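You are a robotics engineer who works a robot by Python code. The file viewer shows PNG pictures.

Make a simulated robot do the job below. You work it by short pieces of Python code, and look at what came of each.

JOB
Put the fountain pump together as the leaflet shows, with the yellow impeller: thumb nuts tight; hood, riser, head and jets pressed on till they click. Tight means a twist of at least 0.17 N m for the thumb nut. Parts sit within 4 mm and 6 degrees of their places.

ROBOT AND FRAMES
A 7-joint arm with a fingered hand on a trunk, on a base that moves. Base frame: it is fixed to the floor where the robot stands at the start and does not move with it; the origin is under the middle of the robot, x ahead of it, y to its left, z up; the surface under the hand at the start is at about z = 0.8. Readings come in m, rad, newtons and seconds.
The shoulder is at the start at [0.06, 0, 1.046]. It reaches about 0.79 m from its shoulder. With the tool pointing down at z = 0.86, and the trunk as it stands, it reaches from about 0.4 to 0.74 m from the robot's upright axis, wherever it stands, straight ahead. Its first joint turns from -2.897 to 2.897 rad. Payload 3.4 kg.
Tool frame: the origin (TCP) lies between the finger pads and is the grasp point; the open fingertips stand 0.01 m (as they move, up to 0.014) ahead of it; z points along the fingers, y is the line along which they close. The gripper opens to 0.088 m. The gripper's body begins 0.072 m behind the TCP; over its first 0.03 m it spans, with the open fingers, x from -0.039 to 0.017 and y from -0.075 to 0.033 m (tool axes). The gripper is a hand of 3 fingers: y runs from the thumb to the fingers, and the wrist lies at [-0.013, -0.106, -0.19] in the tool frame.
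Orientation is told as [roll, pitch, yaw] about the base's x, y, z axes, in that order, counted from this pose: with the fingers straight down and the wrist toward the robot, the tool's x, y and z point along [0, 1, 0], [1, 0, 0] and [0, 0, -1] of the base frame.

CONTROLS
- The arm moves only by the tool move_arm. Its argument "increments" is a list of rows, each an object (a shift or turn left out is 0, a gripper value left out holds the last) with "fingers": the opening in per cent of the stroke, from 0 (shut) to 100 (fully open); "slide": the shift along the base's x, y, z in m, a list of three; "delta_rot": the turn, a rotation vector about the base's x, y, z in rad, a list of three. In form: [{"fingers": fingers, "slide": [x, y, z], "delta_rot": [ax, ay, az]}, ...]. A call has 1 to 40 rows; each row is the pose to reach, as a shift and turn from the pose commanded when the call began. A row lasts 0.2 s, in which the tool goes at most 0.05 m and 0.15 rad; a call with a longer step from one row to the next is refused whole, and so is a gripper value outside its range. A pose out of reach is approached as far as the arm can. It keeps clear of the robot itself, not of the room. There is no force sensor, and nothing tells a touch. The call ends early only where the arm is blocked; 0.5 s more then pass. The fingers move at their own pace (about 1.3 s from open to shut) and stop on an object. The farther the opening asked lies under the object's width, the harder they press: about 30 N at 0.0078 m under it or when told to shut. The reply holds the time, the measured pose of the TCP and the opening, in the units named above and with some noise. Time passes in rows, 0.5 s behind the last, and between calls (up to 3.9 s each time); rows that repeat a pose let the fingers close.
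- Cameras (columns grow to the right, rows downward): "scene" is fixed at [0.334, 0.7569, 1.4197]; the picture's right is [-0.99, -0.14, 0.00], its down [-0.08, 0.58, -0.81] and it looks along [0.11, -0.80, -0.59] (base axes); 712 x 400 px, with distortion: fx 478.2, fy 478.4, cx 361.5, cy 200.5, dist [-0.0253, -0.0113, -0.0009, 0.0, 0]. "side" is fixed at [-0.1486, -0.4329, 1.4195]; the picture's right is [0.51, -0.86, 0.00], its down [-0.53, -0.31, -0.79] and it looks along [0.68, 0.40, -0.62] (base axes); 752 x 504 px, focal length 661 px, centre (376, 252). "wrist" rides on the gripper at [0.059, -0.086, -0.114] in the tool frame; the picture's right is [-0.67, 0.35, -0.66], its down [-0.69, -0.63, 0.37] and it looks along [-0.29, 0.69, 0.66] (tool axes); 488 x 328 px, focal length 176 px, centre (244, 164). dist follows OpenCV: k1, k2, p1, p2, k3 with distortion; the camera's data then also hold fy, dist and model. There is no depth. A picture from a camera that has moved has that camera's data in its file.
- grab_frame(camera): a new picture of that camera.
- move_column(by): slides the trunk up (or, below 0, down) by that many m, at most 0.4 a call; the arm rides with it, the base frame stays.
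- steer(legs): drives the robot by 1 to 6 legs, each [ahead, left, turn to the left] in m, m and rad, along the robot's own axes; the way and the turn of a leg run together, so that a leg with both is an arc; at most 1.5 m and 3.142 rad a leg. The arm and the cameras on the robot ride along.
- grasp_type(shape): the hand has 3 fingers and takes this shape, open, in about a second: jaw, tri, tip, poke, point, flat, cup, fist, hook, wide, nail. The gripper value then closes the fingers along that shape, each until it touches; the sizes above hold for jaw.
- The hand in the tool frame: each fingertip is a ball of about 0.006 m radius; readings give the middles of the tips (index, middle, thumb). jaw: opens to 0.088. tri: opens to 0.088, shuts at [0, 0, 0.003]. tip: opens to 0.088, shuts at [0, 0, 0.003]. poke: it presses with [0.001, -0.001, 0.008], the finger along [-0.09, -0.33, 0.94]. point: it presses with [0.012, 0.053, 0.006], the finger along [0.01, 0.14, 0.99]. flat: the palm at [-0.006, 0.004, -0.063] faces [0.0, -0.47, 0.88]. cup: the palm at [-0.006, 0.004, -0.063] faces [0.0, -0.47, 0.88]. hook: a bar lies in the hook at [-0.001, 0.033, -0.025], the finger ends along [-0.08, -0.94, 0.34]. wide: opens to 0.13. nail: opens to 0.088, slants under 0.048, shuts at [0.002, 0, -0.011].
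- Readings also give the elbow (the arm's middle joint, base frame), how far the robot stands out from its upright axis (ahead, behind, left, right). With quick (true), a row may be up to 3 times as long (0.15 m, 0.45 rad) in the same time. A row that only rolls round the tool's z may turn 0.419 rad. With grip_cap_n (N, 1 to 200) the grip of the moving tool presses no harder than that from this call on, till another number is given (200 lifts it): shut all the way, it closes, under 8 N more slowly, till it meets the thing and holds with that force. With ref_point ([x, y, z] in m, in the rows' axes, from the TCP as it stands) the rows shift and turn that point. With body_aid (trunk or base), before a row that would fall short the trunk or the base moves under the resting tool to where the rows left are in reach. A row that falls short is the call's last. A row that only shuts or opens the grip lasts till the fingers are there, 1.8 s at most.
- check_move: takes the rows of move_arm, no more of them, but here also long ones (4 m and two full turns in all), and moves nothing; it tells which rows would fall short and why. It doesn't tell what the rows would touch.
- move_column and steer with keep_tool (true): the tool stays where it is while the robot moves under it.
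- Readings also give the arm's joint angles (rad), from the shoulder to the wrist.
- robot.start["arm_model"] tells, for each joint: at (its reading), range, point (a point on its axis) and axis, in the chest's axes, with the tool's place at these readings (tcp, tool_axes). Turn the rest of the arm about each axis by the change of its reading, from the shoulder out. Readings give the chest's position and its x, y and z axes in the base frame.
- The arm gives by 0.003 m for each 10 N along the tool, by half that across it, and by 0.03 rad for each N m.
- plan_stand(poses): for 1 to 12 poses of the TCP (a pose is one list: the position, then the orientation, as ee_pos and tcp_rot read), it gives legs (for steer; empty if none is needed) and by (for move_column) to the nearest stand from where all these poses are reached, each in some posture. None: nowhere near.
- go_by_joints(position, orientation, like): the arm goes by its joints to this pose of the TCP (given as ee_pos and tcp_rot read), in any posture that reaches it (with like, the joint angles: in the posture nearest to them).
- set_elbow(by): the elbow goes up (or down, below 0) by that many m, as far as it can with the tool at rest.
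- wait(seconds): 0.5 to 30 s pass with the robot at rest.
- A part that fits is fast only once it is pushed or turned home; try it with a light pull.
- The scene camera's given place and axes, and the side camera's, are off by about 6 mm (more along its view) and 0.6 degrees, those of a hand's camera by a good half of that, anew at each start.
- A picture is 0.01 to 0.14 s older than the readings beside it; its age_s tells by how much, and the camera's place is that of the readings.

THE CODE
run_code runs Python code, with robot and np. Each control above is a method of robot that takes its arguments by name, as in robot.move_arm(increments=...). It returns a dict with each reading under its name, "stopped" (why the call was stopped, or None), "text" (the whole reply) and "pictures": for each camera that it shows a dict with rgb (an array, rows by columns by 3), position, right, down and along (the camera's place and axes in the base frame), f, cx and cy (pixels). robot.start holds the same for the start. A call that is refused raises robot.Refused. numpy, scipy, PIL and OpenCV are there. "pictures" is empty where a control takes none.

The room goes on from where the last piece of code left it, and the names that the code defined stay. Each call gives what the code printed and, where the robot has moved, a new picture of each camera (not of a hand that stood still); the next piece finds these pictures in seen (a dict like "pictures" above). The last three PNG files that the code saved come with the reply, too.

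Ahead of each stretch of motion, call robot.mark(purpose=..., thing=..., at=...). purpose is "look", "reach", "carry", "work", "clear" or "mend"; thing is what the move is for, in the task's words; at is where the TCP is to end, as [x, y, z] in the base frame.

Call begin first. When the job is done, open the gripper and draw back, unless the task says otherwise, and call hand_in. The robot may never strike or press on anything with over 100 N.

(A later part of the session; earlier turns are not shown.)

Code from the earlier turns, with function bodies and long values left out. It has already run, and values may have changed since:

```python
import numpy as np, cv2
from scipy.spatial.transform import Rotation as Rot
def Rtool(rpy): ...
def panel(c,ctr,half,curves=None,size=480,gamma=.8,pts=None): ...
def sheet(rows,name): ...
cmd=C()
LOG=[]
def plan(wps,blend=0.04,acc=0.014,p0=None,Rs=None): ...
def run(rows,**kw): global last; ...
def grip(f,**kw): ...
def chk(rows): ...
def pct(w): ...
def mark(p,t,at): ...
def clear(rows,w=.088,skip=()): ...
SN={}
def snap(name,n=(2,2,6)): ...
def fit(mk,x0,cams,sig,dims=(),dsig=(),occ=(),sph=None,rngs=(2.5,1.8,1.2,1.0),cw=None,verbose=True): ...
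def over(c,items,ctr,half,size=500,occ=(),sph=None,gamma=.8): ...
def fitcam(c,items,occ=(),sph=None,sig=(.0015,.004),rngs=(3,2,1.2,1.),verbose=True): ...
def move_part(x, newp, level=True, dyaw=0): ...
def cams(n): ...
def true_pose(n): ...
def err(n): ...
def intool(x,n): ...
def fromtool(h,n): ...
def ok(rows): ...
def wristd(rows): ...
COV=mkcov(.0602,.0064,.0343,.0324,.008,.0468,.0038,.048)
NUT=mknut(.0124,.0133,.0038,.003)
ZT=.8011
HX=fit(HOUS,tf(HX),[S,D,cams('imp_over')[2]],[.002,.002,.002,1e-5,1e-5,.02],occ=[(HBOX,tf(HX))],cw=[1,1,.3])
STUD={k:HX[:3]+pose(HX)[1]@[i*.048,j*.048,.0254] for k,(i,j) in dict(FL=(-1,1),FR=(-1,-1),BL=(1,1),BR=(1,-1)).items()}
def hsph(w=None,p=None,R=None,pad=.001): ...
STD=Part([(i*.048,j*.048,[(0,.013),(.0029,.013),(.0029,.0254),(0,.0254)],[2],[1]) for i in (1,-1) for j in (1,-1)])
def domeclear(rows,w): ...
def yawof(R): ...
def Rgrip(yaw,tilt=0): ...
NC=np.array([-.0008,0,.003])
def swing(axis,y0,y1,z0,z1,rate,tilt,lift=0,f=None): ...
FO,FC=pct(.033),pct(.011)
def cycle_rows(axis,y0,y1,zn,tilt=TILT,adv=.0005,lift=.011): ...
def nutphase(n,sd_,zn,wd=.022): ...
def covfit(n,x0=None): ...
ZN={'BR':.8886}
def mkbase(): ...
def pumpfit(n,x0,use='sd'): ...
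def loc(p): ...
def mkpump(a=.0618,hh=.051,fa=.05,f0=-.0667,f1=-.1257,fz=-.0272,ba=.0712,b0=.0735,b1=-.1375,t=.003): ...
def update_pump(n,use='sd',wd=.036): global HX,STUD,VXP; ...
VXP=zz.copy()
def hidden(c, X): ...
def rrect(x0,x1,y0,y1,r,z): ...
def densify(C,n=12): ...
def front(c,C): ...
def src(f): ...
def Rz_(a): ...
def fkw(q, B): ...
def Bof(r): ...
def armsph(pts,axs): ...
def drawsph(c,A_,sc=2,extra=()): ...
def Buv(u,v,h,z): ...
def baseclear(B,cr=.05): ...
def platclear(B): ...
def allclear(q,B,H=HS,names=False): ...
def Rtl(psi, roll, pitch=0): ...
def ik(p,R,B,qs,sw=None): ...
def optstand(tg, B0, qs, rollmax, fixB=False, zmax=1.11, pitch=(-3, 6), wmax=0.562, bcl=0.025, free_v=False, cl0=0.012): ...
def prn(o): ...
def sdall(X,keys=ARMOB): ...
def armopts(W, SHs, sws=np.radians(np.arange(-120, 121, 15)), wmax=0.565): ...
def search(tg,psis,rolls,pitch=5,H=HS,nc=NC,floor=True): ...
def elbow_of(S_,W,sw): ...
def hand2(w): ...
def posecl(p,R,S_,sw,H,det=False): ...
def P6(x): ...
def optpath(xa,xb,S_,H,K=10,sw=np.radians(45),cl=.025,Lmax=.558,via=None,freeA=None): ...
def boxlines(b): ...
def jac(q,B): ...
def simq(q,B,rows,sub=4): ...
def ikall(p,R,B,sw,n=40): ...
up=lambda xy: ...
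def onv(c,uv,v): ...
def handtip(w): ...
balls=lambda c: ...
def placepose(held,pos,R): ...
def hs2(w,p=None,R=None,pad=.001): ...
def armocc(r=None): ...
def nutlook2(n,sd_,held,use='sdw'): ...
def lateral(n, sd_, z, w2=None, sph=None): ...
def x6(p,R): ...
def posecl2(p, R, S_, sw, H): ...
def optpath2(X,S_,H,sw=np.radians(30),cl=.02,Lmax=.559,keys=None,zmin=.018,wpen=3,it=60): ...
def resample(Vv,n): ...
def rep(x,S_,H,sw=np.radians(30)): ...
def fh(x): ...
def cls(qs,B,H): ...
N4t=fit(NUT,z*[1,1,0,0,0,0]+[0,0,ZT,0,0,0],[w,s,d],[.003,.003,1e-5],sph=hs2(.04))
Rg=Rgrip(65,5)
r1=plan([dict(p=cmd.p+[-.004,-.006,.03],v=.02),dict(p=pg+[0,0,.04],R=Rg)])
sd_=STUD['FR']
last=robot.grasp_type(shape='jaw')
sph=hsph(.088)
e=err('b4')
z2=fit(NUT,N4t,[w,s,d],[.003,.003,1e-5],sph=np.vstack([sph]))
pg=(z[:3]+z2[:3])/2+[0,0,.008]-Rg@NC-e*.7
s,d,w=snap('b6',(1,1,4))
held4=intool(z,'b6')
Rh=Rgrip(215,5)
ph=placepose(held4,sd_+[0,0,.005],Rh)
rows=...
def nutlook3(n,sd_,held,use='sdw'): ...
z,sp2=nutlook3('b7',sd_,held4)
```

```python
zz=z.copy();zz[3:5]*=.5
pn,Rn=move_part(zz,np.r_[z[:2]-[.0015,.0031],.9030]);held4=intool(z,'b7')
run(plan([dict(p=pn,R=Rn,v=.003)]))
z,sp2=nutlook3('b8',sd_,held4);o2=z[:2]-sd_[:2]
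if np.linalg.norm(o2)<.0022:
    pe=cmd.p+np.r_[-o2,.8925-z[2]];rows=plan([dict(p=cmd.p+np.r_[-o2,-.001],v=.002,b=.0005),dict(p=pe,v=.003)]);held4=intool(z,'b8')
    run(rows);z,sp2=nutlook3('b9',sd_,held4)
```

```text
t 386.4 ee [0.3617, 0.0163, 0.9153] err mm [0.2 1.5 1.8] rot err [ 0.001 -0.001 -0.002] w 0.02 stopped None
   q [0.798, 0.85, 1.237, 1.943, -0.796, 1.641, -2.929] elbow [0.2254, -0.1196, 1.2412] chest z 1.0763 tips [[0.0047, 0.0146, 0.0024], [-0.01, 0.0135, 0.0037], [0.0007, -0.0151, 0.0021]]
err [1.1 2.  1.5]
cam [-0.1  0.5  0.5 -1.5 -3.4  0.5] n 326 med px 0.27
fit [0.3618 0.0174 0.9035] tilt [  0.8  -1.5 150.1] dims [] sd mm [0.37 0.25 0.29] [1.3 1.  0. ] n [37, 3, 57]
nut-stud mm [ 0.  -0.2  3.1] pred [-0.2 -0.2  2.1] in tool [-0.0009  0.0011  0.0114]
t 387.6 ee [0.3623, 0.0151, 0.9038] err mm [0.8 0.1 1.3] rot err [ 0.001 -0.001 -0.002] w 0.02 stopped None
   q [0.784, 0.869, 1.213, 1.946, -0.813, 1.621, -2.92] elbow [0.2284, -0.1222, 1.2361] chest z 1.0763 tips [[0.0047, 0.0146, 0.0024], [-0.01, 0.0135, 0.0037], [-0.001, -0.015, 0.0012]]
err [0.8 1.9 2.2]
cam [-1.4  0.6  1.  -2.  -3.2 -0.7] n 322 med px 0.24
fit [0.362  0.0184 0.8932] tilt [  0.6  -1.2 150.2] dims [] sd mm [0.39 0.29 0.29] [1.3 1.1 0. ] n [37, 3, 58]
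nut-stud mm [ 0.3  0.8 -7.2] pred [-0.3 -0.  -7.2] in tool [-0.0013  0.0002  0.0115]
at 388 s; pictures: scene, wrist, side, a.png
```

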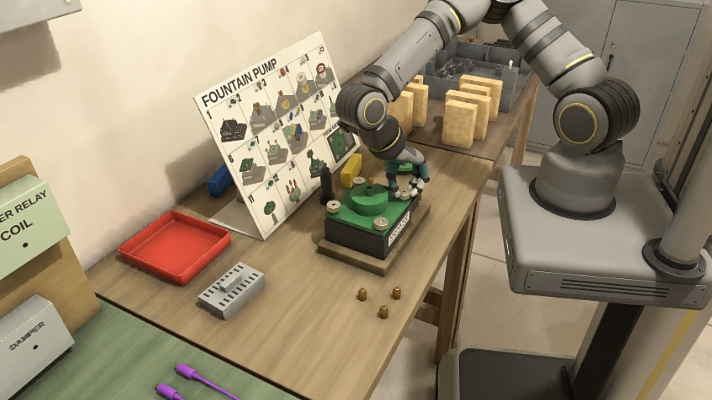

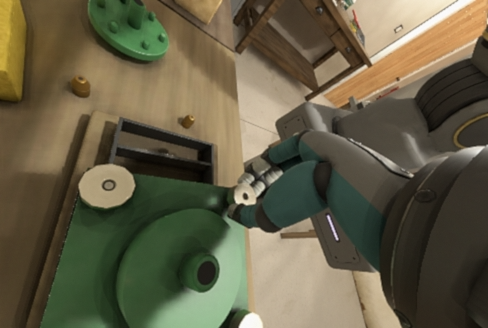

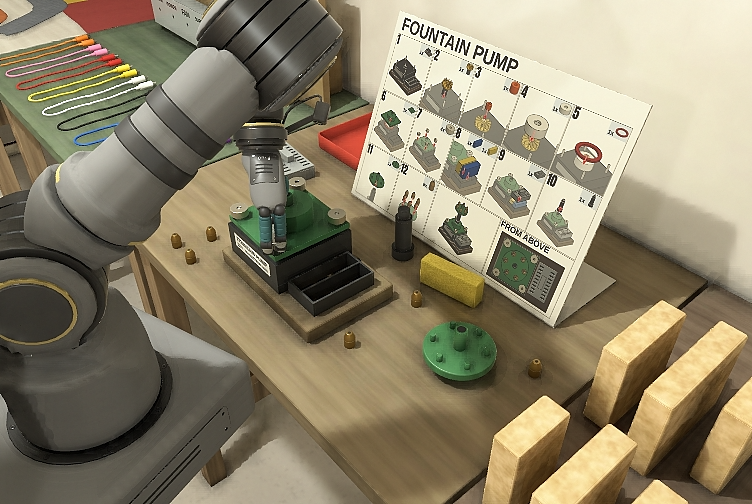

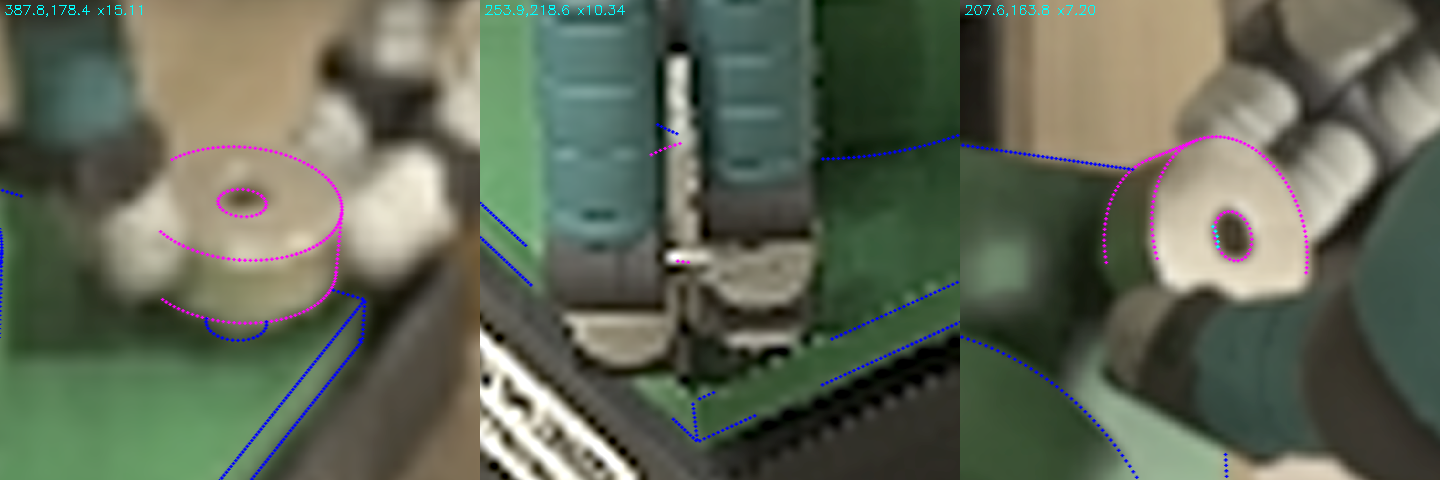

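```python
def nutz2(n,sd_,zn,use='sdw'):
    s,d,w=snap(n,(2,2,4));sph=np.vstack([hsph(.022),armocc()[:-4]]);x0=np.r_[sd_[:2],zn,0,0,0]
    w2=fitcam(w,[(COV,VXP)],[(NUT,x0)]+[(NUT,np.r_[STUD[k][:2],ZN[k],0,0,0]) for k in ZN],sph,sig=(.001,.003),verbose=False)
    z=fit(NUT,x0,[c for c,k in zip((s,d,w2),'sdw') if k in use],[.0004,.0004,.002,.005,.005],sph=sph,occ=[(COV,VXP)],verbose=False,rngs=(2,1.2,1))
    ez=Rot.from_matrix(true_pose(n)[1]@cmd.R.T).as_rotvec()[2]
    print(n,'nut z',round(z[2],4),'twist err mrad',round(ez*1e3,1),'err',(err(n)*1e3).round(1),'in tool',intool(z,n)[0],'phase',nutphase(n,sd_,z[2]))
    return z,(s,d,w2),sph
c0=cmd.p+cmd.R@NC;print(c0,sd_,yawof(cmd.R))
axis=sd_-[.0007,.0012,0]
rows=swing(axis,215,77,c0[2]-.0003,.8927+.0085-.0015,.2,5,f=FC);assert ok(rows)
mark('work','thumb nut',rows[-1][0]);run(rows,quick=True,grip_cap_n=10)
z,cs,sph=nutz2('f1',sd_,.8925)
rows=cycle_rows(axis,220,77,z[2]-.001);print(len(rows),domeclear(rows,.033).min());assert ok(rows)
run(rows,quick=True);z,cs,sph=nutz2('f2',sd_,z[2]-.0004)
sheet([[over(c,[(NUT,z),(COV,VXP)],sd_,.035,480,sph=sph) for c in cs]],'a.png')
```

```text
[0.3612 0.0158 0.8995] [0.3617 0.0176 0.9004] -145.0288261587362
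t 391.1 ee [0.361, 0.0174, 0.9045] err mm [0.7 0.5 1.8] rot err [-0.003  0.001  0.002] w 0.0192 stopped None
   q [1.405, 0.52, 1.244, 2.276, 0.105, 0.677, -1.635] elbow [0.115, -0.1296, 1.2929] chest z 1.0749 tips [[0.0047, 0.0146, 0.0024], [-0.0097, 0.0141, 0.0017], [-0.0003, -0.0154, 0.002]]
f1 nut z 0.8928 twist err mrad 1.2 err [2.  1.  2.2] in tool [0.0008 0.0011 0.0121] phase ((np.float64(4.0), np.float64(0.17)), (np.float64(2.0), np.float64(0.28)))
28 1.0
t 398.4 ee [0.3607, 0.0174, 0.9048] err mm [0.4 0.5 2. ] rot err [-0.005  0.    -0.003] w 0.0193 stopped None
   q [1.41, 0.524, 1.25, 2.279, 0.099, 0.67, -1.628] elbow [0.112, -0.1293, 1.2965] chest z 1.0753 tips [[0.0047, 0.0146, 0.0024], [-0.0102, 0.0138, 0.003], [-0.0001, -0.0149, 0.0014]]
f2 nut z 0.8924 twist err mrad -3.8 err [0.8 0.9 1.6] in tool [-0.0003  0.0014  0.0119] phase ((np.float64(15.1), np.float64(0.04)), (np.float64(26.7), np.float64(0.04)))
at 398 s; pictures: scene, wrist, side, a.png
```

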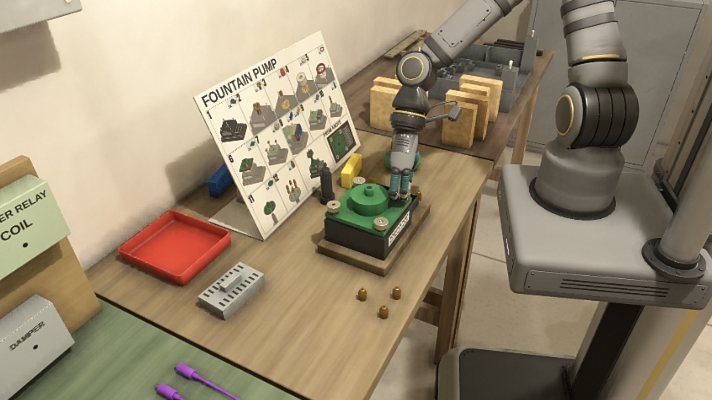

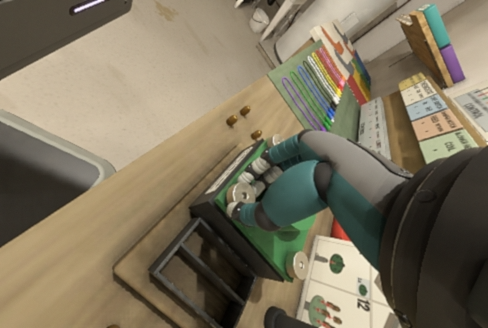

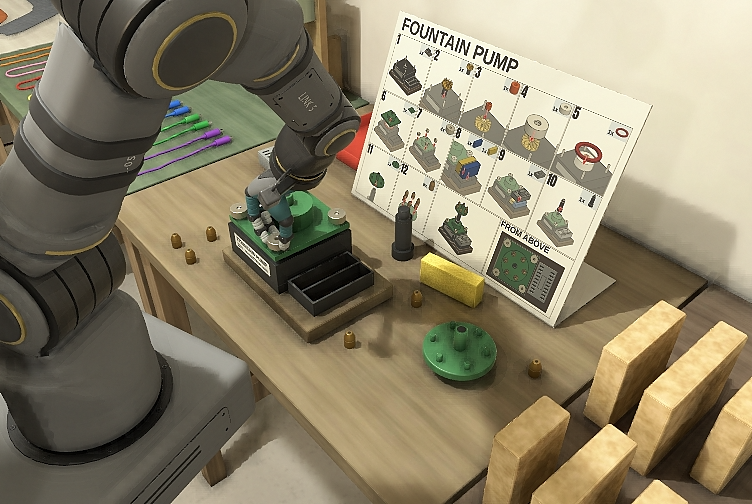

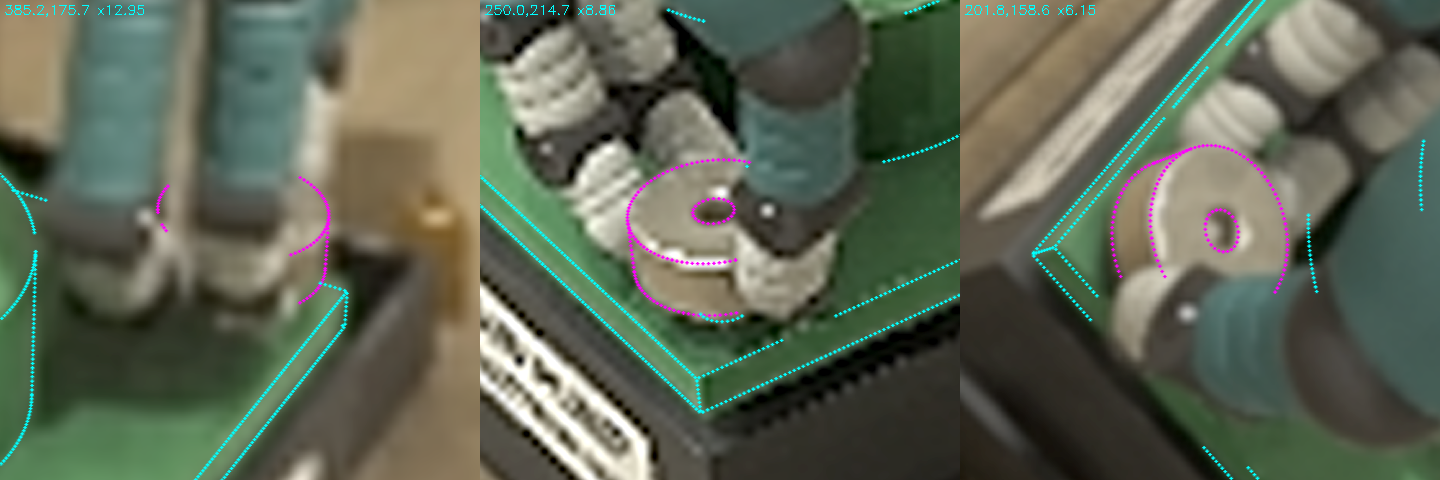

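```python
zf=[.8928,.8924];zp_=.8924
for i in range(7):
    rows=cycle_rows(axis,220,77,zp_-.0016,adv=.0004);assert ok(rows)
    r=run(rows,quick=True);assert not r['stopped']
    z,cs,sph=nutz2('f%d'%(i+3),sd_,zp_-.0004);zf.append(z[2]);zp_=.6*(zp_-.0004)+.4*z[2]
    if abs(z[2]-zp_)>.0005 or zp_<.8893: break
print(np.round(zf,4),zp_)
sheet([[over(c,[(NUT,z),(COV,VXP)],sd_,.035,480,sph=sph) for c in cs]],'a.png')
```

```text
t 405.7 ee [0.3608, 0.0172, 0.9042] err mm [0.5 0.3 2.3] rot err [-0.003  0.003 -0.004] w 0.0207 stopped None
   q [1.422, 0.552, 1.269, 2.274, 0.047, 0.674, -1.583] elbow [0.1109, -0.1328, 1.2921] chest z 1.0746 tips [[0.0052, 0.016, 0.0034], [-0.0087, 0.0164, 0.0022], [-0.0001, -0.0149, 0.0014]]
f3 nut z 0.892 twist err mrad -2.8 err [1.  0.2 1.6] in tool [-0.0001  0.002   0.0113] phase ((np.float64(0.5), np.float64(0.15)), (np.float64(2.3), np.float64(0.05)))
t 413.2 ee [0.3611, 0.0165, 0.903] err mm [ 0.8 -0.4  1.5] rot err [-0.002  0.004 -0.004] w 0.0193 stopped None
   q [1.431, 0.572, 1.281, 2.276, 0.019, 0.67, -1.557] elbow [0.1097, -0.1388, 1.2877] chest z 1.0741 tips [[0.0058, 0.0142, 0.0036], [-0.0086, 0.0141, 0.0028], [-0.0011, -0.0161, 0.0022]]
f4 nut z 0.8917 twist err mrad -8.9 err [1.4 0.6 1.5] in tool [0.0003 0.0016 0.0112] phase ((np.float64(14.5), np.float64(0.04)), (np.float64(2.2), np.float64(0.06)))
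t 420.5 ee [0.3606, 0.016, 0.9028] err mm [ 0.3 -0.9  1.7] rot err [-0.002  0.     0.   ] w 0.0183 stopped None
   q [1.44, 0.592, 1.292, 2.276, -0.016, 0.67, -1.534] elbow [0.1116, -0.1447, 1.2861] chest z 1.0745 tips [[0.0056, 0.0157, 0.0042], [-0.0088, 0.0149, 0.0035], [-0.0003, -0.0151, 0.002]]
f5 nut z 0.8913 twist err mrad -1.7 err [ 1.3 -0.5  1.7] in tool [0.0005 0.0025 0.0113] phase ((np.float64(2.4), np.float64(0.09)), (np.float64(28.7), np.float64(0.11)))
t 428.0 ee [0.3612, 0.0168, 0.9025] err mm [ 0.9 -0.1  1.8] rot err [-0.002  0.     0.   ] w 0.0168 stopped None
   q [1.442, 0.604, 1.299, 2.274, -0.035, 0.67, -1.517] elbow [0.1094, -0.147, 1.2829] chest z 1.0742 tips [[0.0051, 0.0157, 0.004], [-0.0098, 0.013, 0.0029], [-0.0005, -0.0162, 0.0016]]
f6 nut z 0.891 twist err mrad -2.5 err [1.9 0.4 1.7] in tool [0.0009 0.0015 0.0113] phase ((np.float64(12.3), np.float64(0.11)), (np.float64(19.1), np.float64(0.01)))
t 435.3 ee [0.3594, 0.0179, 0.902] err mm [-0.9  1.   1.6] rot err [-0.002  0.002  0.   ] w 0.0182 stopped None
   q [1.447, 0.621, 1.306, 2.278, -0.066, 0.665, -1.492] elbow [0.1113, -0.1494, 1.2827] chest z 1.0759 tips [[0.0046, 0.0136, 0.0035], [-0.0088, 0.0146, 0.0029], [-0.0005, -0.0162, 0.0016]]
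f7 nut z 0.8907 twist err mrad -2.2 err [0.4 1.8 1.7] in tool [-0.001   0.0005  0.0114] phase ((np.float64(20.4), np.float64(0.11)), (np.float64(20.9), np.float64(0.08)))
t 442.6 ee [0.3593, 0.018, 0.9015] err mm [-1.   1.1  1.4] rot err [-0.     0.001  0.   ] w 0.0184 stopped None
   q [1.45, 0.635, 1.311, 2.278, -0.086, 0.667, -1.48] elbow [0.1098, -0.1548, 1.2818] chest z 1.0758 tips [[0.0046, 0.0136, 0.0035], [-0.0095, 0.0142, 0.003], [0.0006, -0.0164, 0.0024]]
f8 nut z 0.8906 twist err mrad -0.1 err [0.1 1.6 2.2] in tool [-0.0012  0.0006  0.0116] phase ((np.float64(1.2), np.float64(0.09)), (np.float64(1.3), np.float64(0.11)))
t 450.2 ee [0.3601, 0.0184, 0.9017] err mm [-0.2  1.5  1.8] rot err [ 0.002  0.002 -0.005] w 0.0175 stopped None
   q [1.464, 0.663, 1.332, 2.276, -0.131, 0.67, -1.435] elbow [0.1099, -0.1585, 1.273] chest z 1.075 tips [[0.0063, 0.0138, 0.0029], [-0.0088, 0.0137, 0.0033], [0.0002, -0.0151, 0.002]]
f9 nut z 0.8896 twist err mrad -4.9 err [0.5 1.9 2.4] in tool [-0.0012  0.0004  0.0127] phase ((np.float64(12.0), np.float64(0.15)), (np.float64(9.5), np.float64(0.06)))
[0.8928 0.8924 0.892  0.8917 0.8913 0.891  0.8907 0.8906 0.8896] 0.8898081404952098
at 450 s; pictures: scene, wrist, side, a.png
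```

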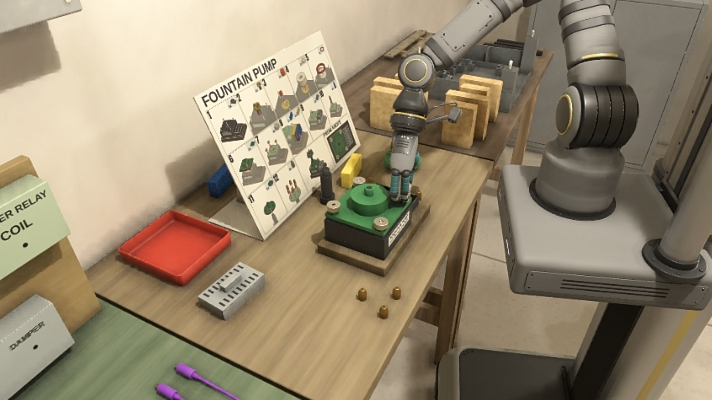

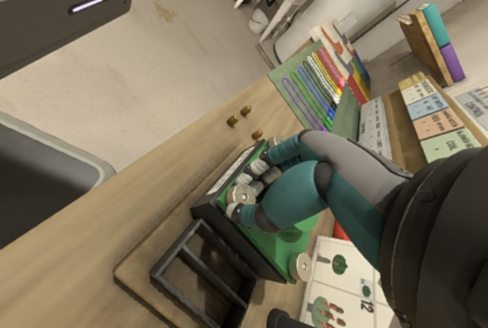

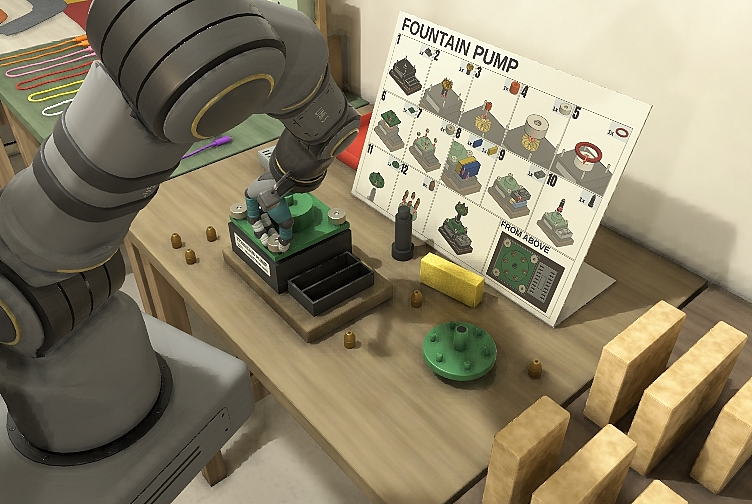

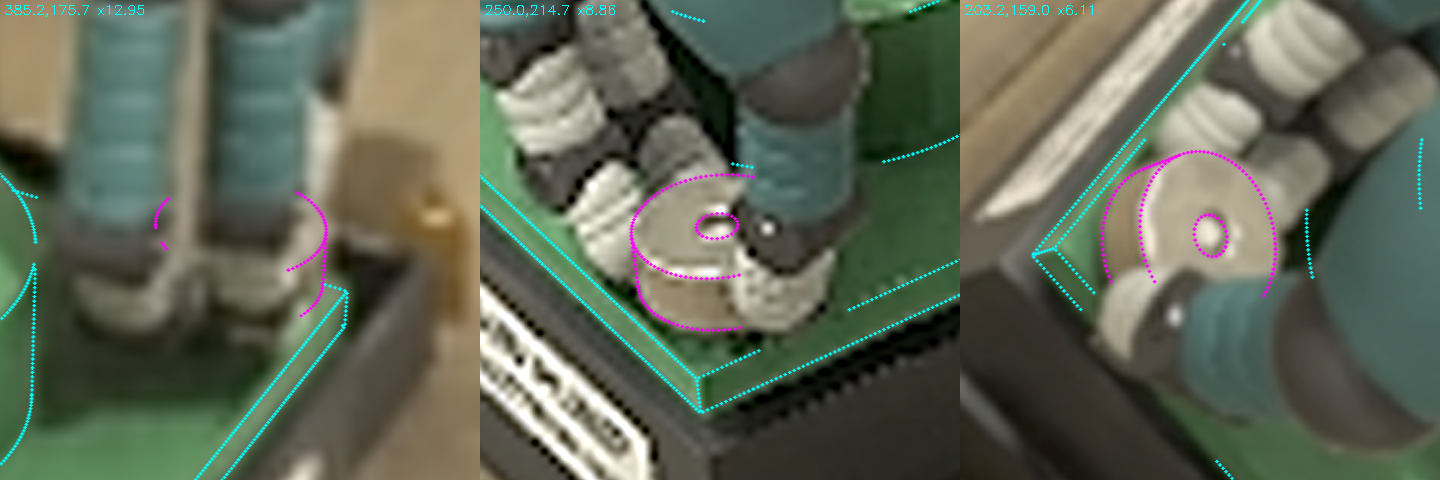

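```python
print(last['t'],last['ee_pos'],last['gripper_width'],last['shape'],round(yawof(cmd.R)),cmd.p)
for i in range(72,85):
    p_,R_,r=LOG[i];print(i,r['t'],round(yawof(R_)),'err',((np.array(r['ee_pos'])-p_)*1e3).round(1),'rot',(Rot.from_matrix(Rtool(r['tcp_rot'])@R_.T).as_rotvec()*1e3).round(0),r['gripper_width'],r['fingertips'])
print(list(SN.keys())[40:])
s,d,w=snap('f9b',(4,4,6))
sph=np.vstack([hsph(.022),armocc()[:-4]])
for k in STUD:
    o=[]
    for c in (s,d):
        z_=fit(NUT,np.r_[STUD[k][:2],.8926 if k=='BL' else .889,0,0,0],[c],[.0002,.0002,.002],sph=sph,occ=[(COV,VXP)],verbose=False,rngs=(2,1.2,1));o.append(round(z_[2],4))
    print(k,o)
sheet([[panel(d,STUD[k]-[0,0,.003],.022,None,360) for k in STUD],[panel(w,STUD[k]-[0,0,.003],.022,None,360) for k in STUD]],'a.png');print(list(STUD))
```

```text
450.2 [0.3601, 0.0184, 0.9017] 0.0175 jaw 77 [0.3603 0.0169 0.8999]
72 228.4 160 err [-1.5 -0.2 -0.5] rot [ 1. -5.  7.] 0.0164 [[0.0063, 0.0137, 0.0029], [-0.0087, 0.0141, 0.0032], [0.0005, -0.0161, 0.0038]]
73 229.7 160 err [-0.1  0.2  0.2] rot [ 1. -5.  7.] 0.0166 [[0.0064, 0.0146, 0.0044], [-0.0101, 0.0138, 0.0028], [0.0005, -0.0161, 0.0038]]
74 234.1 -10 err [0.9 0.1 0.1] rot [ 1. -4. 10.] 0.0166 [[0.0051, 0.0139, 0.003], [-0.0099, 0.0127, 0.0018], [0.0008, -0.0156, 0.0021]]
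75 242.2 -10 err [-1.4 -1.8 -0.3] rot [2. 2. 7.] 0.0192 [[0.004, 0.0153, 0.0031], [-0.0089, 0.0134, 0.002], [0.0009, -0.015, 0.0018]]
76 250.5 -10 err [-0.4  1.7 -1. ] rot [-4.  0.  5.] 0.0178 [[0.0058, 0.0127, 0.003], [-0.0087, 0.0155, 0.0035], [0.0005, -0.0148, 0.002]]
77 258.7 -10 err [-0.8 -0.3 -0.3] rot [-6.  1.  6.] 0.0194 [[0.0051, 0.0143, 0.0033], [-0.0087, 0.0155, 0.0035], [0.0019, -0.0145, 0.0022]]
78 267.1 -8 err [-1.8 -2.4  0.5] rot [1. 2. 7.] 0.0168 [[0.0061, 0.0152, 0.003], [-0.0085, 0.0136, 0.0033], [-0.0006, -0.0149, 0.0026]]
79 275.5 -8 err [-0.3  0.4 -0.5] rot [ 1. -3.  6.] 0.0157 [[0.0046, 0.0132, 0.0047], [-0.0089, 0.0131, 0.0015], [-0.0006, -0.0149, 0.0026]]
80 283.8 -8 err [-1.1 -1.2 -0.6] rot [1. 2. 4.] 0.0175 [[0.0048, 0.0155, 0.0037], [-0.0092, 0.013, 0.003], [-0.0006, -0.0149, 0.0026]]
81 291.9 -8 err [-0.2  0.9  0.5] rot [-3.  0.  4.] 0.0182 [[0.0048, 0.0128, 0.003], [-0.0097, 0.0142, 0.0027], [0.0013, -0.0144, 0.0025]]
82 299.9 -8 err [-1.3 -0.8  0. ] rot [-2.  5.  5.] 0.0183 [[0.0057, 0.0151, 0.003], [-0.0097, 0.0142, 0.0027], [-0.0005, -0.0148, 0.0011]]
83 308.1 -8 err [1.1 4.3 0.5] rot [ 5. -2.  8.] 0.0114 [[0.0053, 0.006, 0.0017], [-0.0098, 0.0128, 0.0027], [0.0071, 0.0007, -0.0024]]
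84 309.2 -8 err [-0.4  0.3 -0.4] rot [-1. -1.  6.] 0.037 [[0.004, 0.024, 0.0028], [-0.0099, 0.0244, 0.0034], [-0.0009, -0.0255, 0.0016]]
['n1_t2', 'n1_c0', 'n1_c1', 'n1_c2', 'n1_c3', 'n1_c4', 'n1_c5', 'n1_c6', 'n1_c7', 'n1_c8', 'n1_c9', 'n1_b3', 'n2_pre', 'n2_grip', 'n2_over', 'n2_in', 'n2_c0', 'n2_c1', 'n2_c2', 'n2_c3', 'n2_c4', 'n2_c5', 'n2_c6', 'n2_c7', 'n2_c8', 'n2_c9', 'n2_open', 'c0', 'a0', 'a1', 'a2', 'a3', 'a4', 'a5', 'a6', 'a7', 'a8', 'a9', 'b0', 'b1', 'b2', 'b3', 'b4', 'b5', 'b6', 'b7', 'b8', 'b9', 'f1', 'f2', 'f3', 'f4', 'f5', 'f6', 'f7', 'f8', 'f9']
FL [np.float64(0.8892), np.float64(0.8887)]
FR [np.float64(0.8886), np.float64(0.8893)]
BL [np.float64(0.8928), np.float64(0.8926)]
BR [np.float64(0.8887), np.float64(0.8887)]
['FL', 'FR', 'BL', 'BR']
at 450 s; pictures: a.png
```

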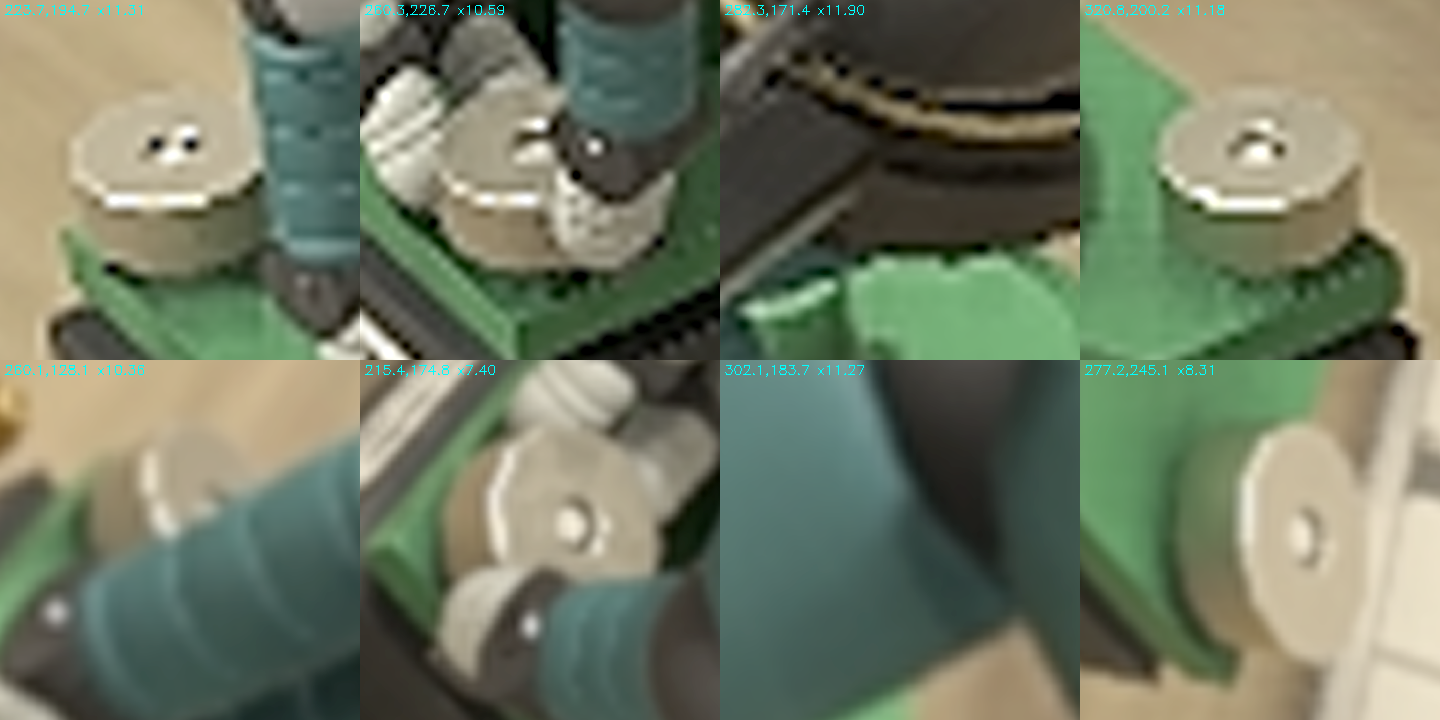

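```python
def zside(n,k,z0):
    s,d,w=cams(n);sph=np.vstack([hsph(.022,SN[n]['p'],SN[n]['R']),armocc(SN[n]['r'])[:-4]])
    return [round(fit(NUT,np.r_[STUD[k][:2],z0,0,0,0],[c],[.0002,.0002,.002],sph=sph,occ=[(COV,VXP)],verbose=False,rngs=(2,1.2,1))[2],5) for c in (s,d)]
print([zside('f%d'%(i+1),'FR',.8927-.0004*(i+1))[1] for i in range(9)])
rows=cycle_rows(axis,220,77,.8894-.0014,adv=.0004);assert ok(rows)
mark('work','thumb nut',rows[-1][0]);r=run(rows,quick=True)
z,cs,sph=nutz2('f10',sd_,.8892);print(zside('f10','FR',.889))
sheet([[over(c,[(NUT,z),(COV,VXP)],sd_,.035,480,sph=sph) for c in cs]],'a.png')
```

```text
[np.float64(0.89246), np.float64(0.89204), np.float64(0.8915), np.float64(0.89115), np.float64(0.89089), np.float64(0.89036), np.float64(0.88986), np.float64(0.88966), np.float64(0.88928)]
t 457.7 ee [0.3604, 0.0164, 0.9015] err mm [ 0.1 -0.5  2.4] rot err [-0.     0.002  0.004] w 0.0196 stopped None
   q [1.464, 0.674, 1.332, 2.276, -0.15, 0.672, -1.429] elbow [0.1129, -0.1604, 1.2718] chest z 1.0754 tips [[0.0053, 0.0155, 0.0032], [-0.0095, 0.0151, 0.0035], [0.0009, -0.0166, 0.0014]]
f10 nut z 0.8894 twist err mrad 2.0 err [0.8 0.2 2.2] in tool [-0.0002  0.002   0.0117] phase ((np.float64(25.2), np.float64(0.05)), (np.float64(26.3), np.float64(0.33)))
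[np.float64(0.88896), np.float64(0.88904)]
at 458 s; pictures: scene, wrist, side, a.png
```

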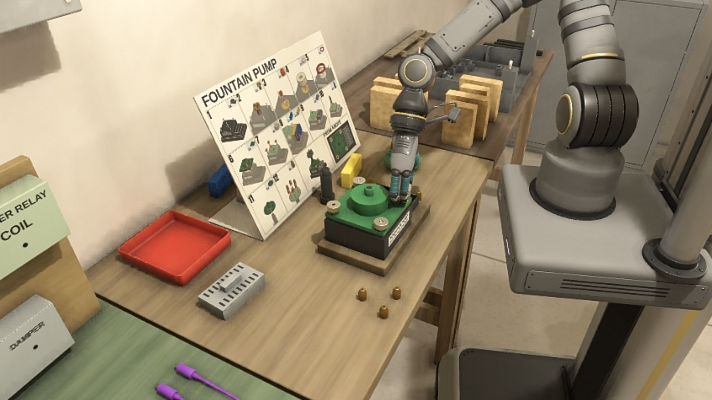

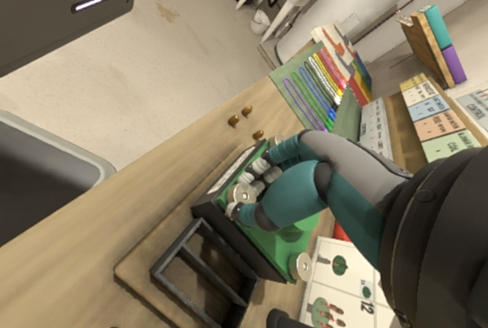

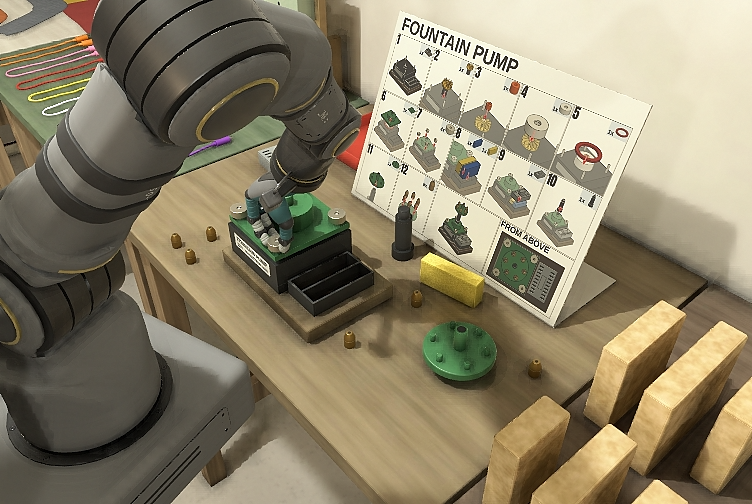

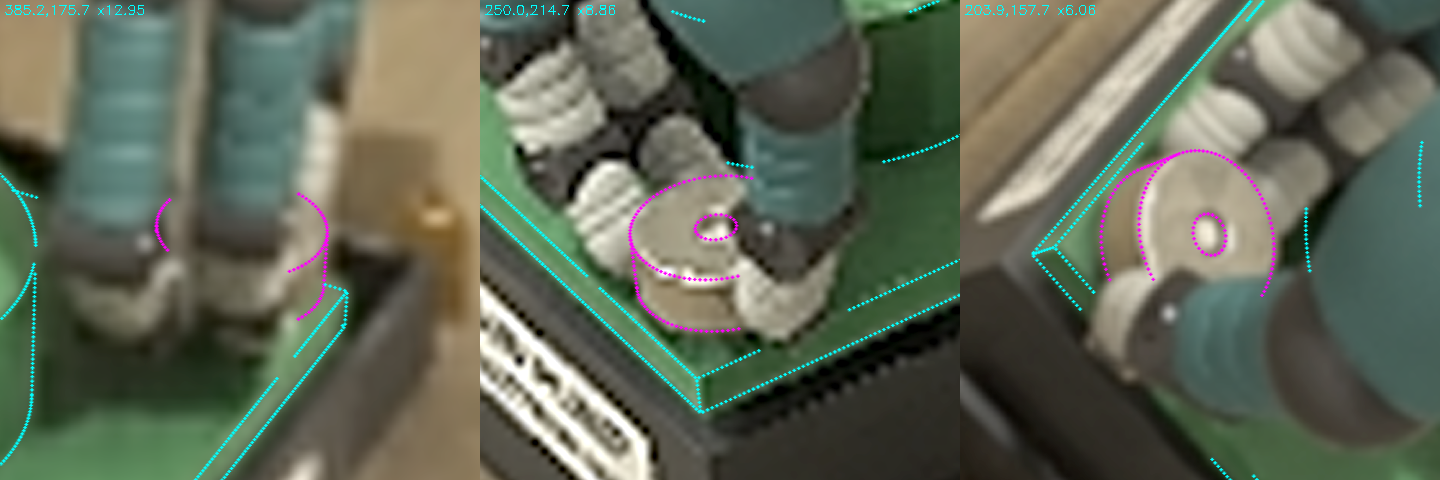

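```python
ZN['FR']=.8890;ON=['FL','FR','BL','BR'];zb_=ZN.pop('BL');sd_=STUD['BL']
def hop(k,y0,zn,ofs=(0,0,0),h=.952):
    Rn_=Rgrip(y0,5);pe=np.r_[STUD[k][:2],zn+.0085]-Rn_@NC-np.array(ofs)
    rows=[(cmd.p+[0,0,.0003],cmd.R,FO),(cmd.p+[0,0,.0015],cmd.R,FO),(cmd.p+[0,0,.005],cmd.R,FO)]
    y1=yawof(cmd.R);pm=np.r_[(cmd.p[:2]+pe[:2])/2,h];ym=hop.mid if hop.mid is not None else (y1+y0)/2
    return rows+plan([dict(p=np.r_[cmd.p[:2],h-.012],v=.03,b=.015),dict(p=pm,R=Rgrip(ym,5)),dict(p=np.r_[pe[:2],h-.015],R=Rn_,b=.012),dict(p=pe,v=.012)],p0=cmd.p+[0,0,.005])
hop.mid=None
rows=hop('BL',138,.8926,(0,0,.001));print(domeclear(rows,.033),wristd(rows))
sw_=swing(sd_,138,-62,.9,.9,.23,5);print(domeclear(sw_,.022).min(),wristd(sw_),clear(sw_,.022),chk(rows+sw_)[:150]);assert ok(rows)
mark('reach','thumb nut',rows[-1][0]);run(rows)
s,d,w=snap('l0');e=err('l0');z=fit(NUT,np.r_[sd_[:2],.8926,0,0,0],[w],[.002,.002,.0005],sph=hsph(.033));print(e,intool(z,'l0')[0])
```

```text
[ 2.  3.  4.  7. 19. 18. 21. 24. 25. 23. 19. 18. 20. 21. 17. 16. 16.] (np.float64(0.305), np.float64(0.502))
4.0 (np.float64(0.343), np.float64(0.497)) {'pump': (np.float64(0.004), 0), 'nozzle': (np.float64(-0.005), 10)} every row is in reach
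fingertips at the last pose, as now bent (base frame): [[0.497, 0.065, 0.899], [0.484, 0.058, 0.899], [0.479, 0.09, 0.903]]
t 462.4 ee [0.4852, 0.075, 0.9033] err mm [1.2 0.2 0.2] rot err [ 0.001 -0.003 -0.   ] w 0.0326 stopped None
   q [0.571, 1.148, 1.108, 1.271, -0.482, 1.499, -1.981] elbow [0.2819, -0.1016, 1.165] chest z 1.0745 tips [[0.0044, 0.0217, 0.0028], [-0.0098, 0.0235, 0.0024], [-0.0003, -0.0225, 0.0018]]
fit [0.4843 0.0751 0.8928] tilt [ 0. -0.  0.] dims [] sd mm [0.17 0.38 0.46] [0. 0. 0.] n [69]
[0.002  0.0003 0.0008] [0.0011 0.0023 0.0109]
at 462 s; pictures: scene, wrist, side
```

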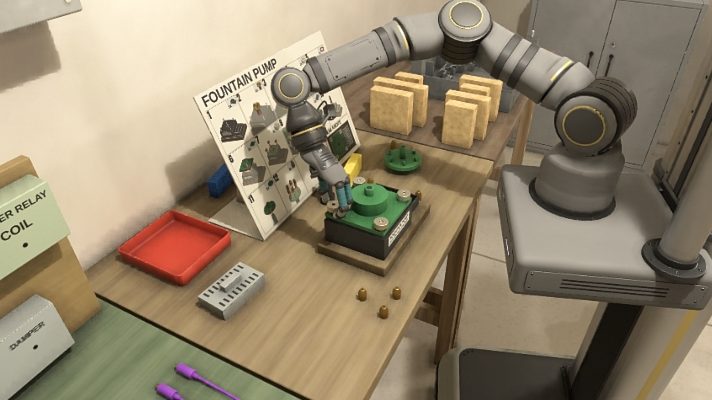

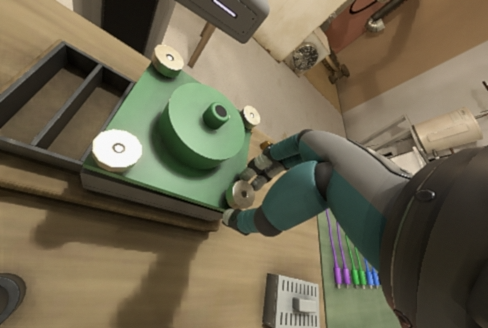

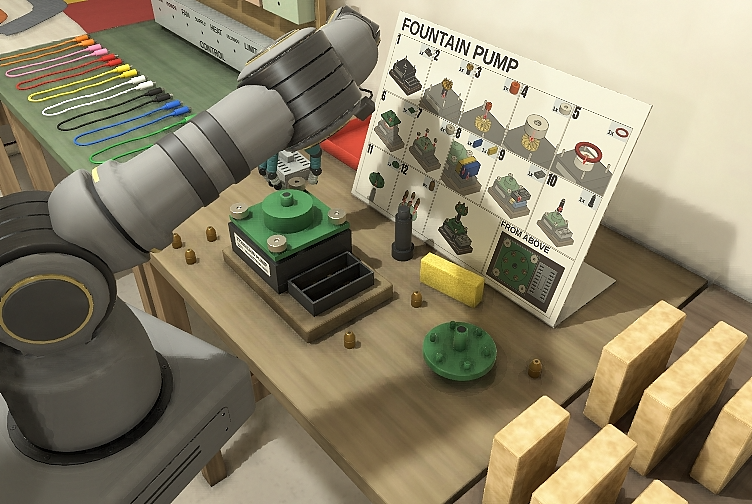

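```python
axis=sd_-[.0013,.0003,0];zc_=.8926+.0085-.0011
p0_=np.r_[axis[:2],zc_]-cmd.R@NC
rows=[(p0_,cmd.R,FC),(p0_,cmd.R,FC)]+swing(axis,138,-62,zc_,zc_-.0005,.23,5,f=FC);assert ok(rows)
mark('work','thumb nut',rows[-1][0]);run(rows,quick=True,grip_cap_n=10)
z,cs,sph=nutz2('l1',sd_,.8921);print(zside('l1','BL',.8921))
rows=cycle_rows(axis,138,-62,.8921-.001,adv=.0005);print(len(rows));assert ok(rows)
run(rows,quick=True);z,cs,sph=nutz2('l2',sd_,.8915);print(zside('l2','BL',.8915))
sheet([[over(c,[(NUT,z),(COV,VXP)],sd_,.035,480,sph=sph) for c in cs]],'a.png')
```

```text
t 466.8 ee [0.4857, 0.0756, 0.902] err mm [ 1.5  0.6 -0.5] rot err [ 0.002  0.001 -0.003] w 0.0176 stopped None
   q [-0.843, 0.552, -0.565, 1.847, -0.386, 0.778, 1.714] elbow [0.1786, 0.1125, 1.2844] chest z 1.0743 tips [[0.0045, 0.0145, 0.0039], [-0.0099, 0.0138, 0.0038], [0.0013, -0.0144, 0.0024]]
l1 nut z 0.8922 twist err mrad -6.3 err [0.7 0.6 0.4] in tool [-0.0003  0.0011  0.0107] phase ((np.float64(21.2), np.float64(0.16)), (np.float64(7.6), np.float64(0.19)))
[np.float64(0.89227), np.float64(0.89229)]
36
t 475.9 ee [0.484, 0.0742, 0.9026] err mm [-0.2 -0.8  0.5] rot err [ 0.004 -0.004 -0.   ] w 0.0178 stopped None
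   q [-1.115, 0.689, -0.918, 1.854, -0.028, 0.733, 1.452] elbow [0.1647, 0.1555, 1.2632] chest z 1.0749 tips [[0.0044, 0.0147, 0.0031], [-0.01, 0.0132, 0.0035], [0.0006, -0.0162, 0.0024]]
l2 nut z 0.8917 twist err mrad -1.8 err [-0.2 -0.4  1.4] in tool [0.0005 0.0006 0.0118] phase ((np.float64(1.4), np.float64(0.11)), (np.float64(9.3), np.float64(0.11)))
[np.float64(0.89177), np.float64(0.89156)]
at 476 s; pictures: scene, wrist, side, a.png
```

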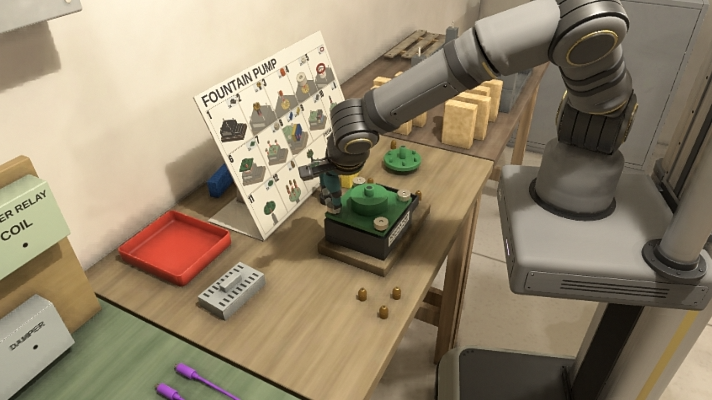

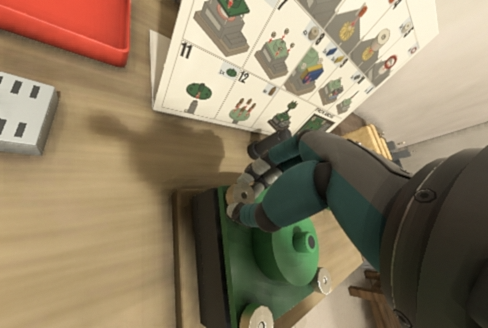

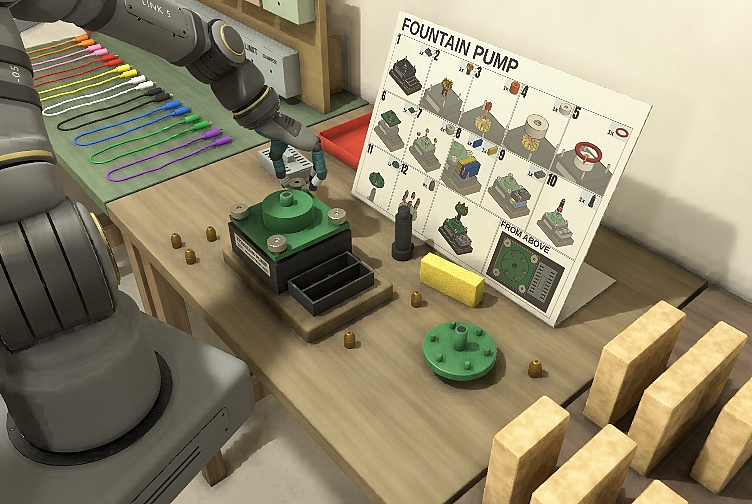

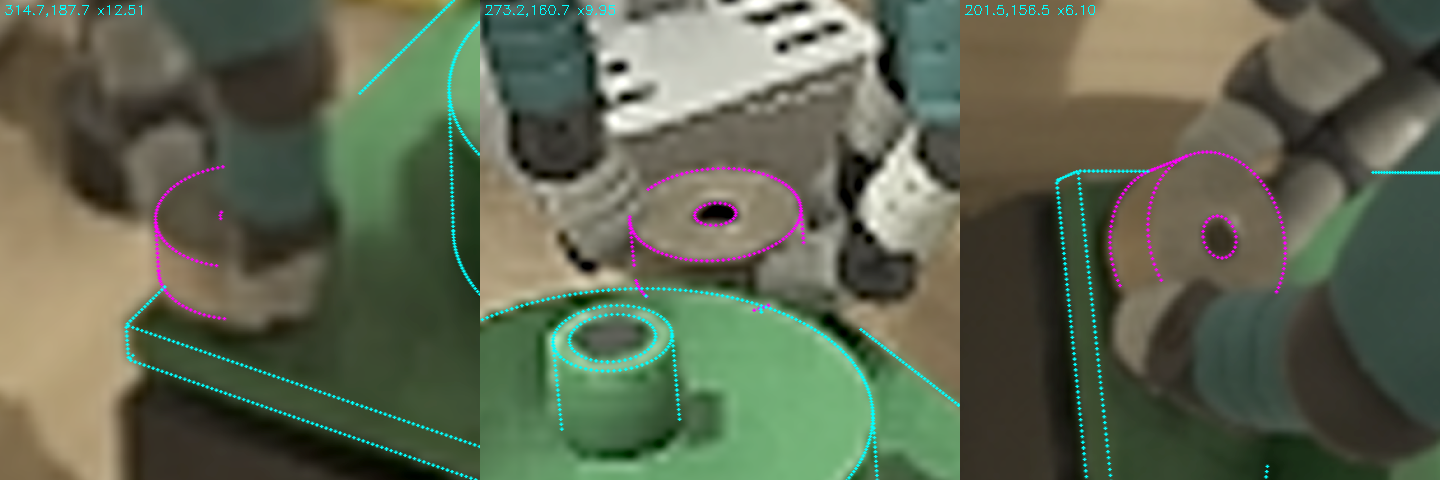

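```python
zp_=.8916;axis=sd_-[.0008,.0001,0]
for i in range(5):
    rows=cycle_rows(axis,138,-62,zp_-.001,adv=.0005);assert ok(rows)
    r=run(rows,quick=True);assert not r['stopped']
    n='l%d'%(i+3);z,cs,sph=nutz2(n,sd_,zp_-.00055);zs_=zside(n,'BL',zp_-.00055);print(zs_)
    zp_=.6*(zp_-.00055)+.4*np.mean([z[2],zs_[1]])
    if zp_<.8892 or r['gripper_width']<.014: break
print(zp_)
sheet([[over(c,[(NUT,z),(COV,VXP)],sd_,.035,480,sph=sph) for c in cs]],'a.png')
```

```text
t 485.0 ee [0.4839, 0.0754, 0.9025] err mm [-0.8  0.2  0.9] rot err [ 0.003 -0.002 -0.004] w 0.0187 stopped None
   q [-1.272, 0.888, -1.166, 1.85, 0.356, 0.77, 1.176] elbow [0.1506, 0.1943, 1.2279] chest z 1.0753 tips [[0.0033, 0.0147, 0.0033], [-0.0094, 0.0132, 0.0021], [0.0004, -0.0151, 0.002]]
l3 nut z 0.8913 twist err mrad -5.3 err [-0.9 -0.4  1.2] in tool [0.0007 0.0008 0.0115] phase ((np.float64(26.3), np.float64(0.14)), (np.float64(6.6), np.float64(0.69)))
[np.float64(0.89126), np.float64(0.89109)]
t 494.3 ee [0.4865, 0.0761, 0.903] err mm [1.8 0.9 1.9] rot err [ 0.001 -0.001  0.002] w 0.0195 stopped None
   q [-1.33, 1.023, -1.283, 1.847, 0.571, 0.824, 1.026] elbow [0.1479, 0.2139, 1.2034] chest z 1.0751 tips [[0.0058, 0.0157, 0.0024], [-0.0082, 0.0165, 0.0015], [-0.0003, -0.0129, 0.0018]]
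l4 nut z 0.8907 twist err mrad -1.4 err [-0.4  1.7  2.1] in tool [-0.0007  0.0026  0.0123] phase ((np.float64(7.6), np.float64(0.06)), (np.float64(12.0), np.float64(0.06)))
[np.float64(0.89043), np.float64(0.89055)]
t 503.4 ee [0.4835, 0.0744, 0.9008] err mm [-1.2 -0.8  0.2] rot err [0.    0.006 0.003] w 0.0207 stopped None
   q [-1.346, 1.08, -1.325, 1.847, 0.656, 0.853, 0.967] elbow [0.1433, 0.2251, 1.1901] chest z 1.0753 tips [[0.0047, 0.0162, 0.0029], [-0.0089, 0.0144, 0.0024], [0.0007, -0.0147, 0.0017]]
l5 nut z 0.8901 twist err mrad -1.4 err [-0.8  0.1  2.3] in tool [0.0006 0.0016 0.0126] phase ((np.float64(20.5), np.float64(0.11)), (np.float64(3.9), np.float64(0.12)))
[np.float64(0.89006), np.float64(0.88991)]
t 512.5 ee [0.484, 0.0744, 0.9003] err mm [-0.7 -0.8  0.3] rot err [-0.002  0.001  0.   ] w 0.0209 stopped None
   q [-1.361, 1.129, -1.361, 1.85, 0.724, 0.878, 0.927] elbow [0.1436, 0.2318, 1.1805] chest z 1.0752 tips [[0.0055, 0.0151, 0.0033], [-0.0084, 0.0151, 0.0018], [0.0007, -0.0147, 0.0017]]
l6 nut z 0.8894 twist err mrad -0.4 err [-0.8  0.4  1.1] in tool [0.0008 0.0016 0.0117] phase ((np.float64(2.6), np.float64(0.07)), (np.float64(1.1), np.float64(0.1)))
[np.float64(0.88937), np.float64(0.88957)]
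t 521.8 ee [0.4849, 0.0762, 0.902] err mm [0.2 1.  2.5] rot err [-0.002  0.     0.002] w 0.0186 stopped None
   q [-1.367, 1.162, -1.382, 1.847, 0.764, 0.895, 0.902] elbow [0.1423, 0.2345, 1.1707] chest z 1.0746 tips [[0.0055, 0.0151, 0.0033], [-0.0095, 0.0145, 0.0023], [0.0026, -0.014, 0.0015]]
l7 nut z 0.8888 twist err mrad 1.2 err [-0.4  1.4  2.3] in tool [-0.      0.0026  0.0127] phase ((np.float64(18.8), np.float64(0.09)), (np.float64(28.2), np.float64(0.2)))
[np.float64(0.8884), np.float64(0.88901)]
0.8889202909851868
at 522 s; pictures: scene, wrist, side, a.png
```

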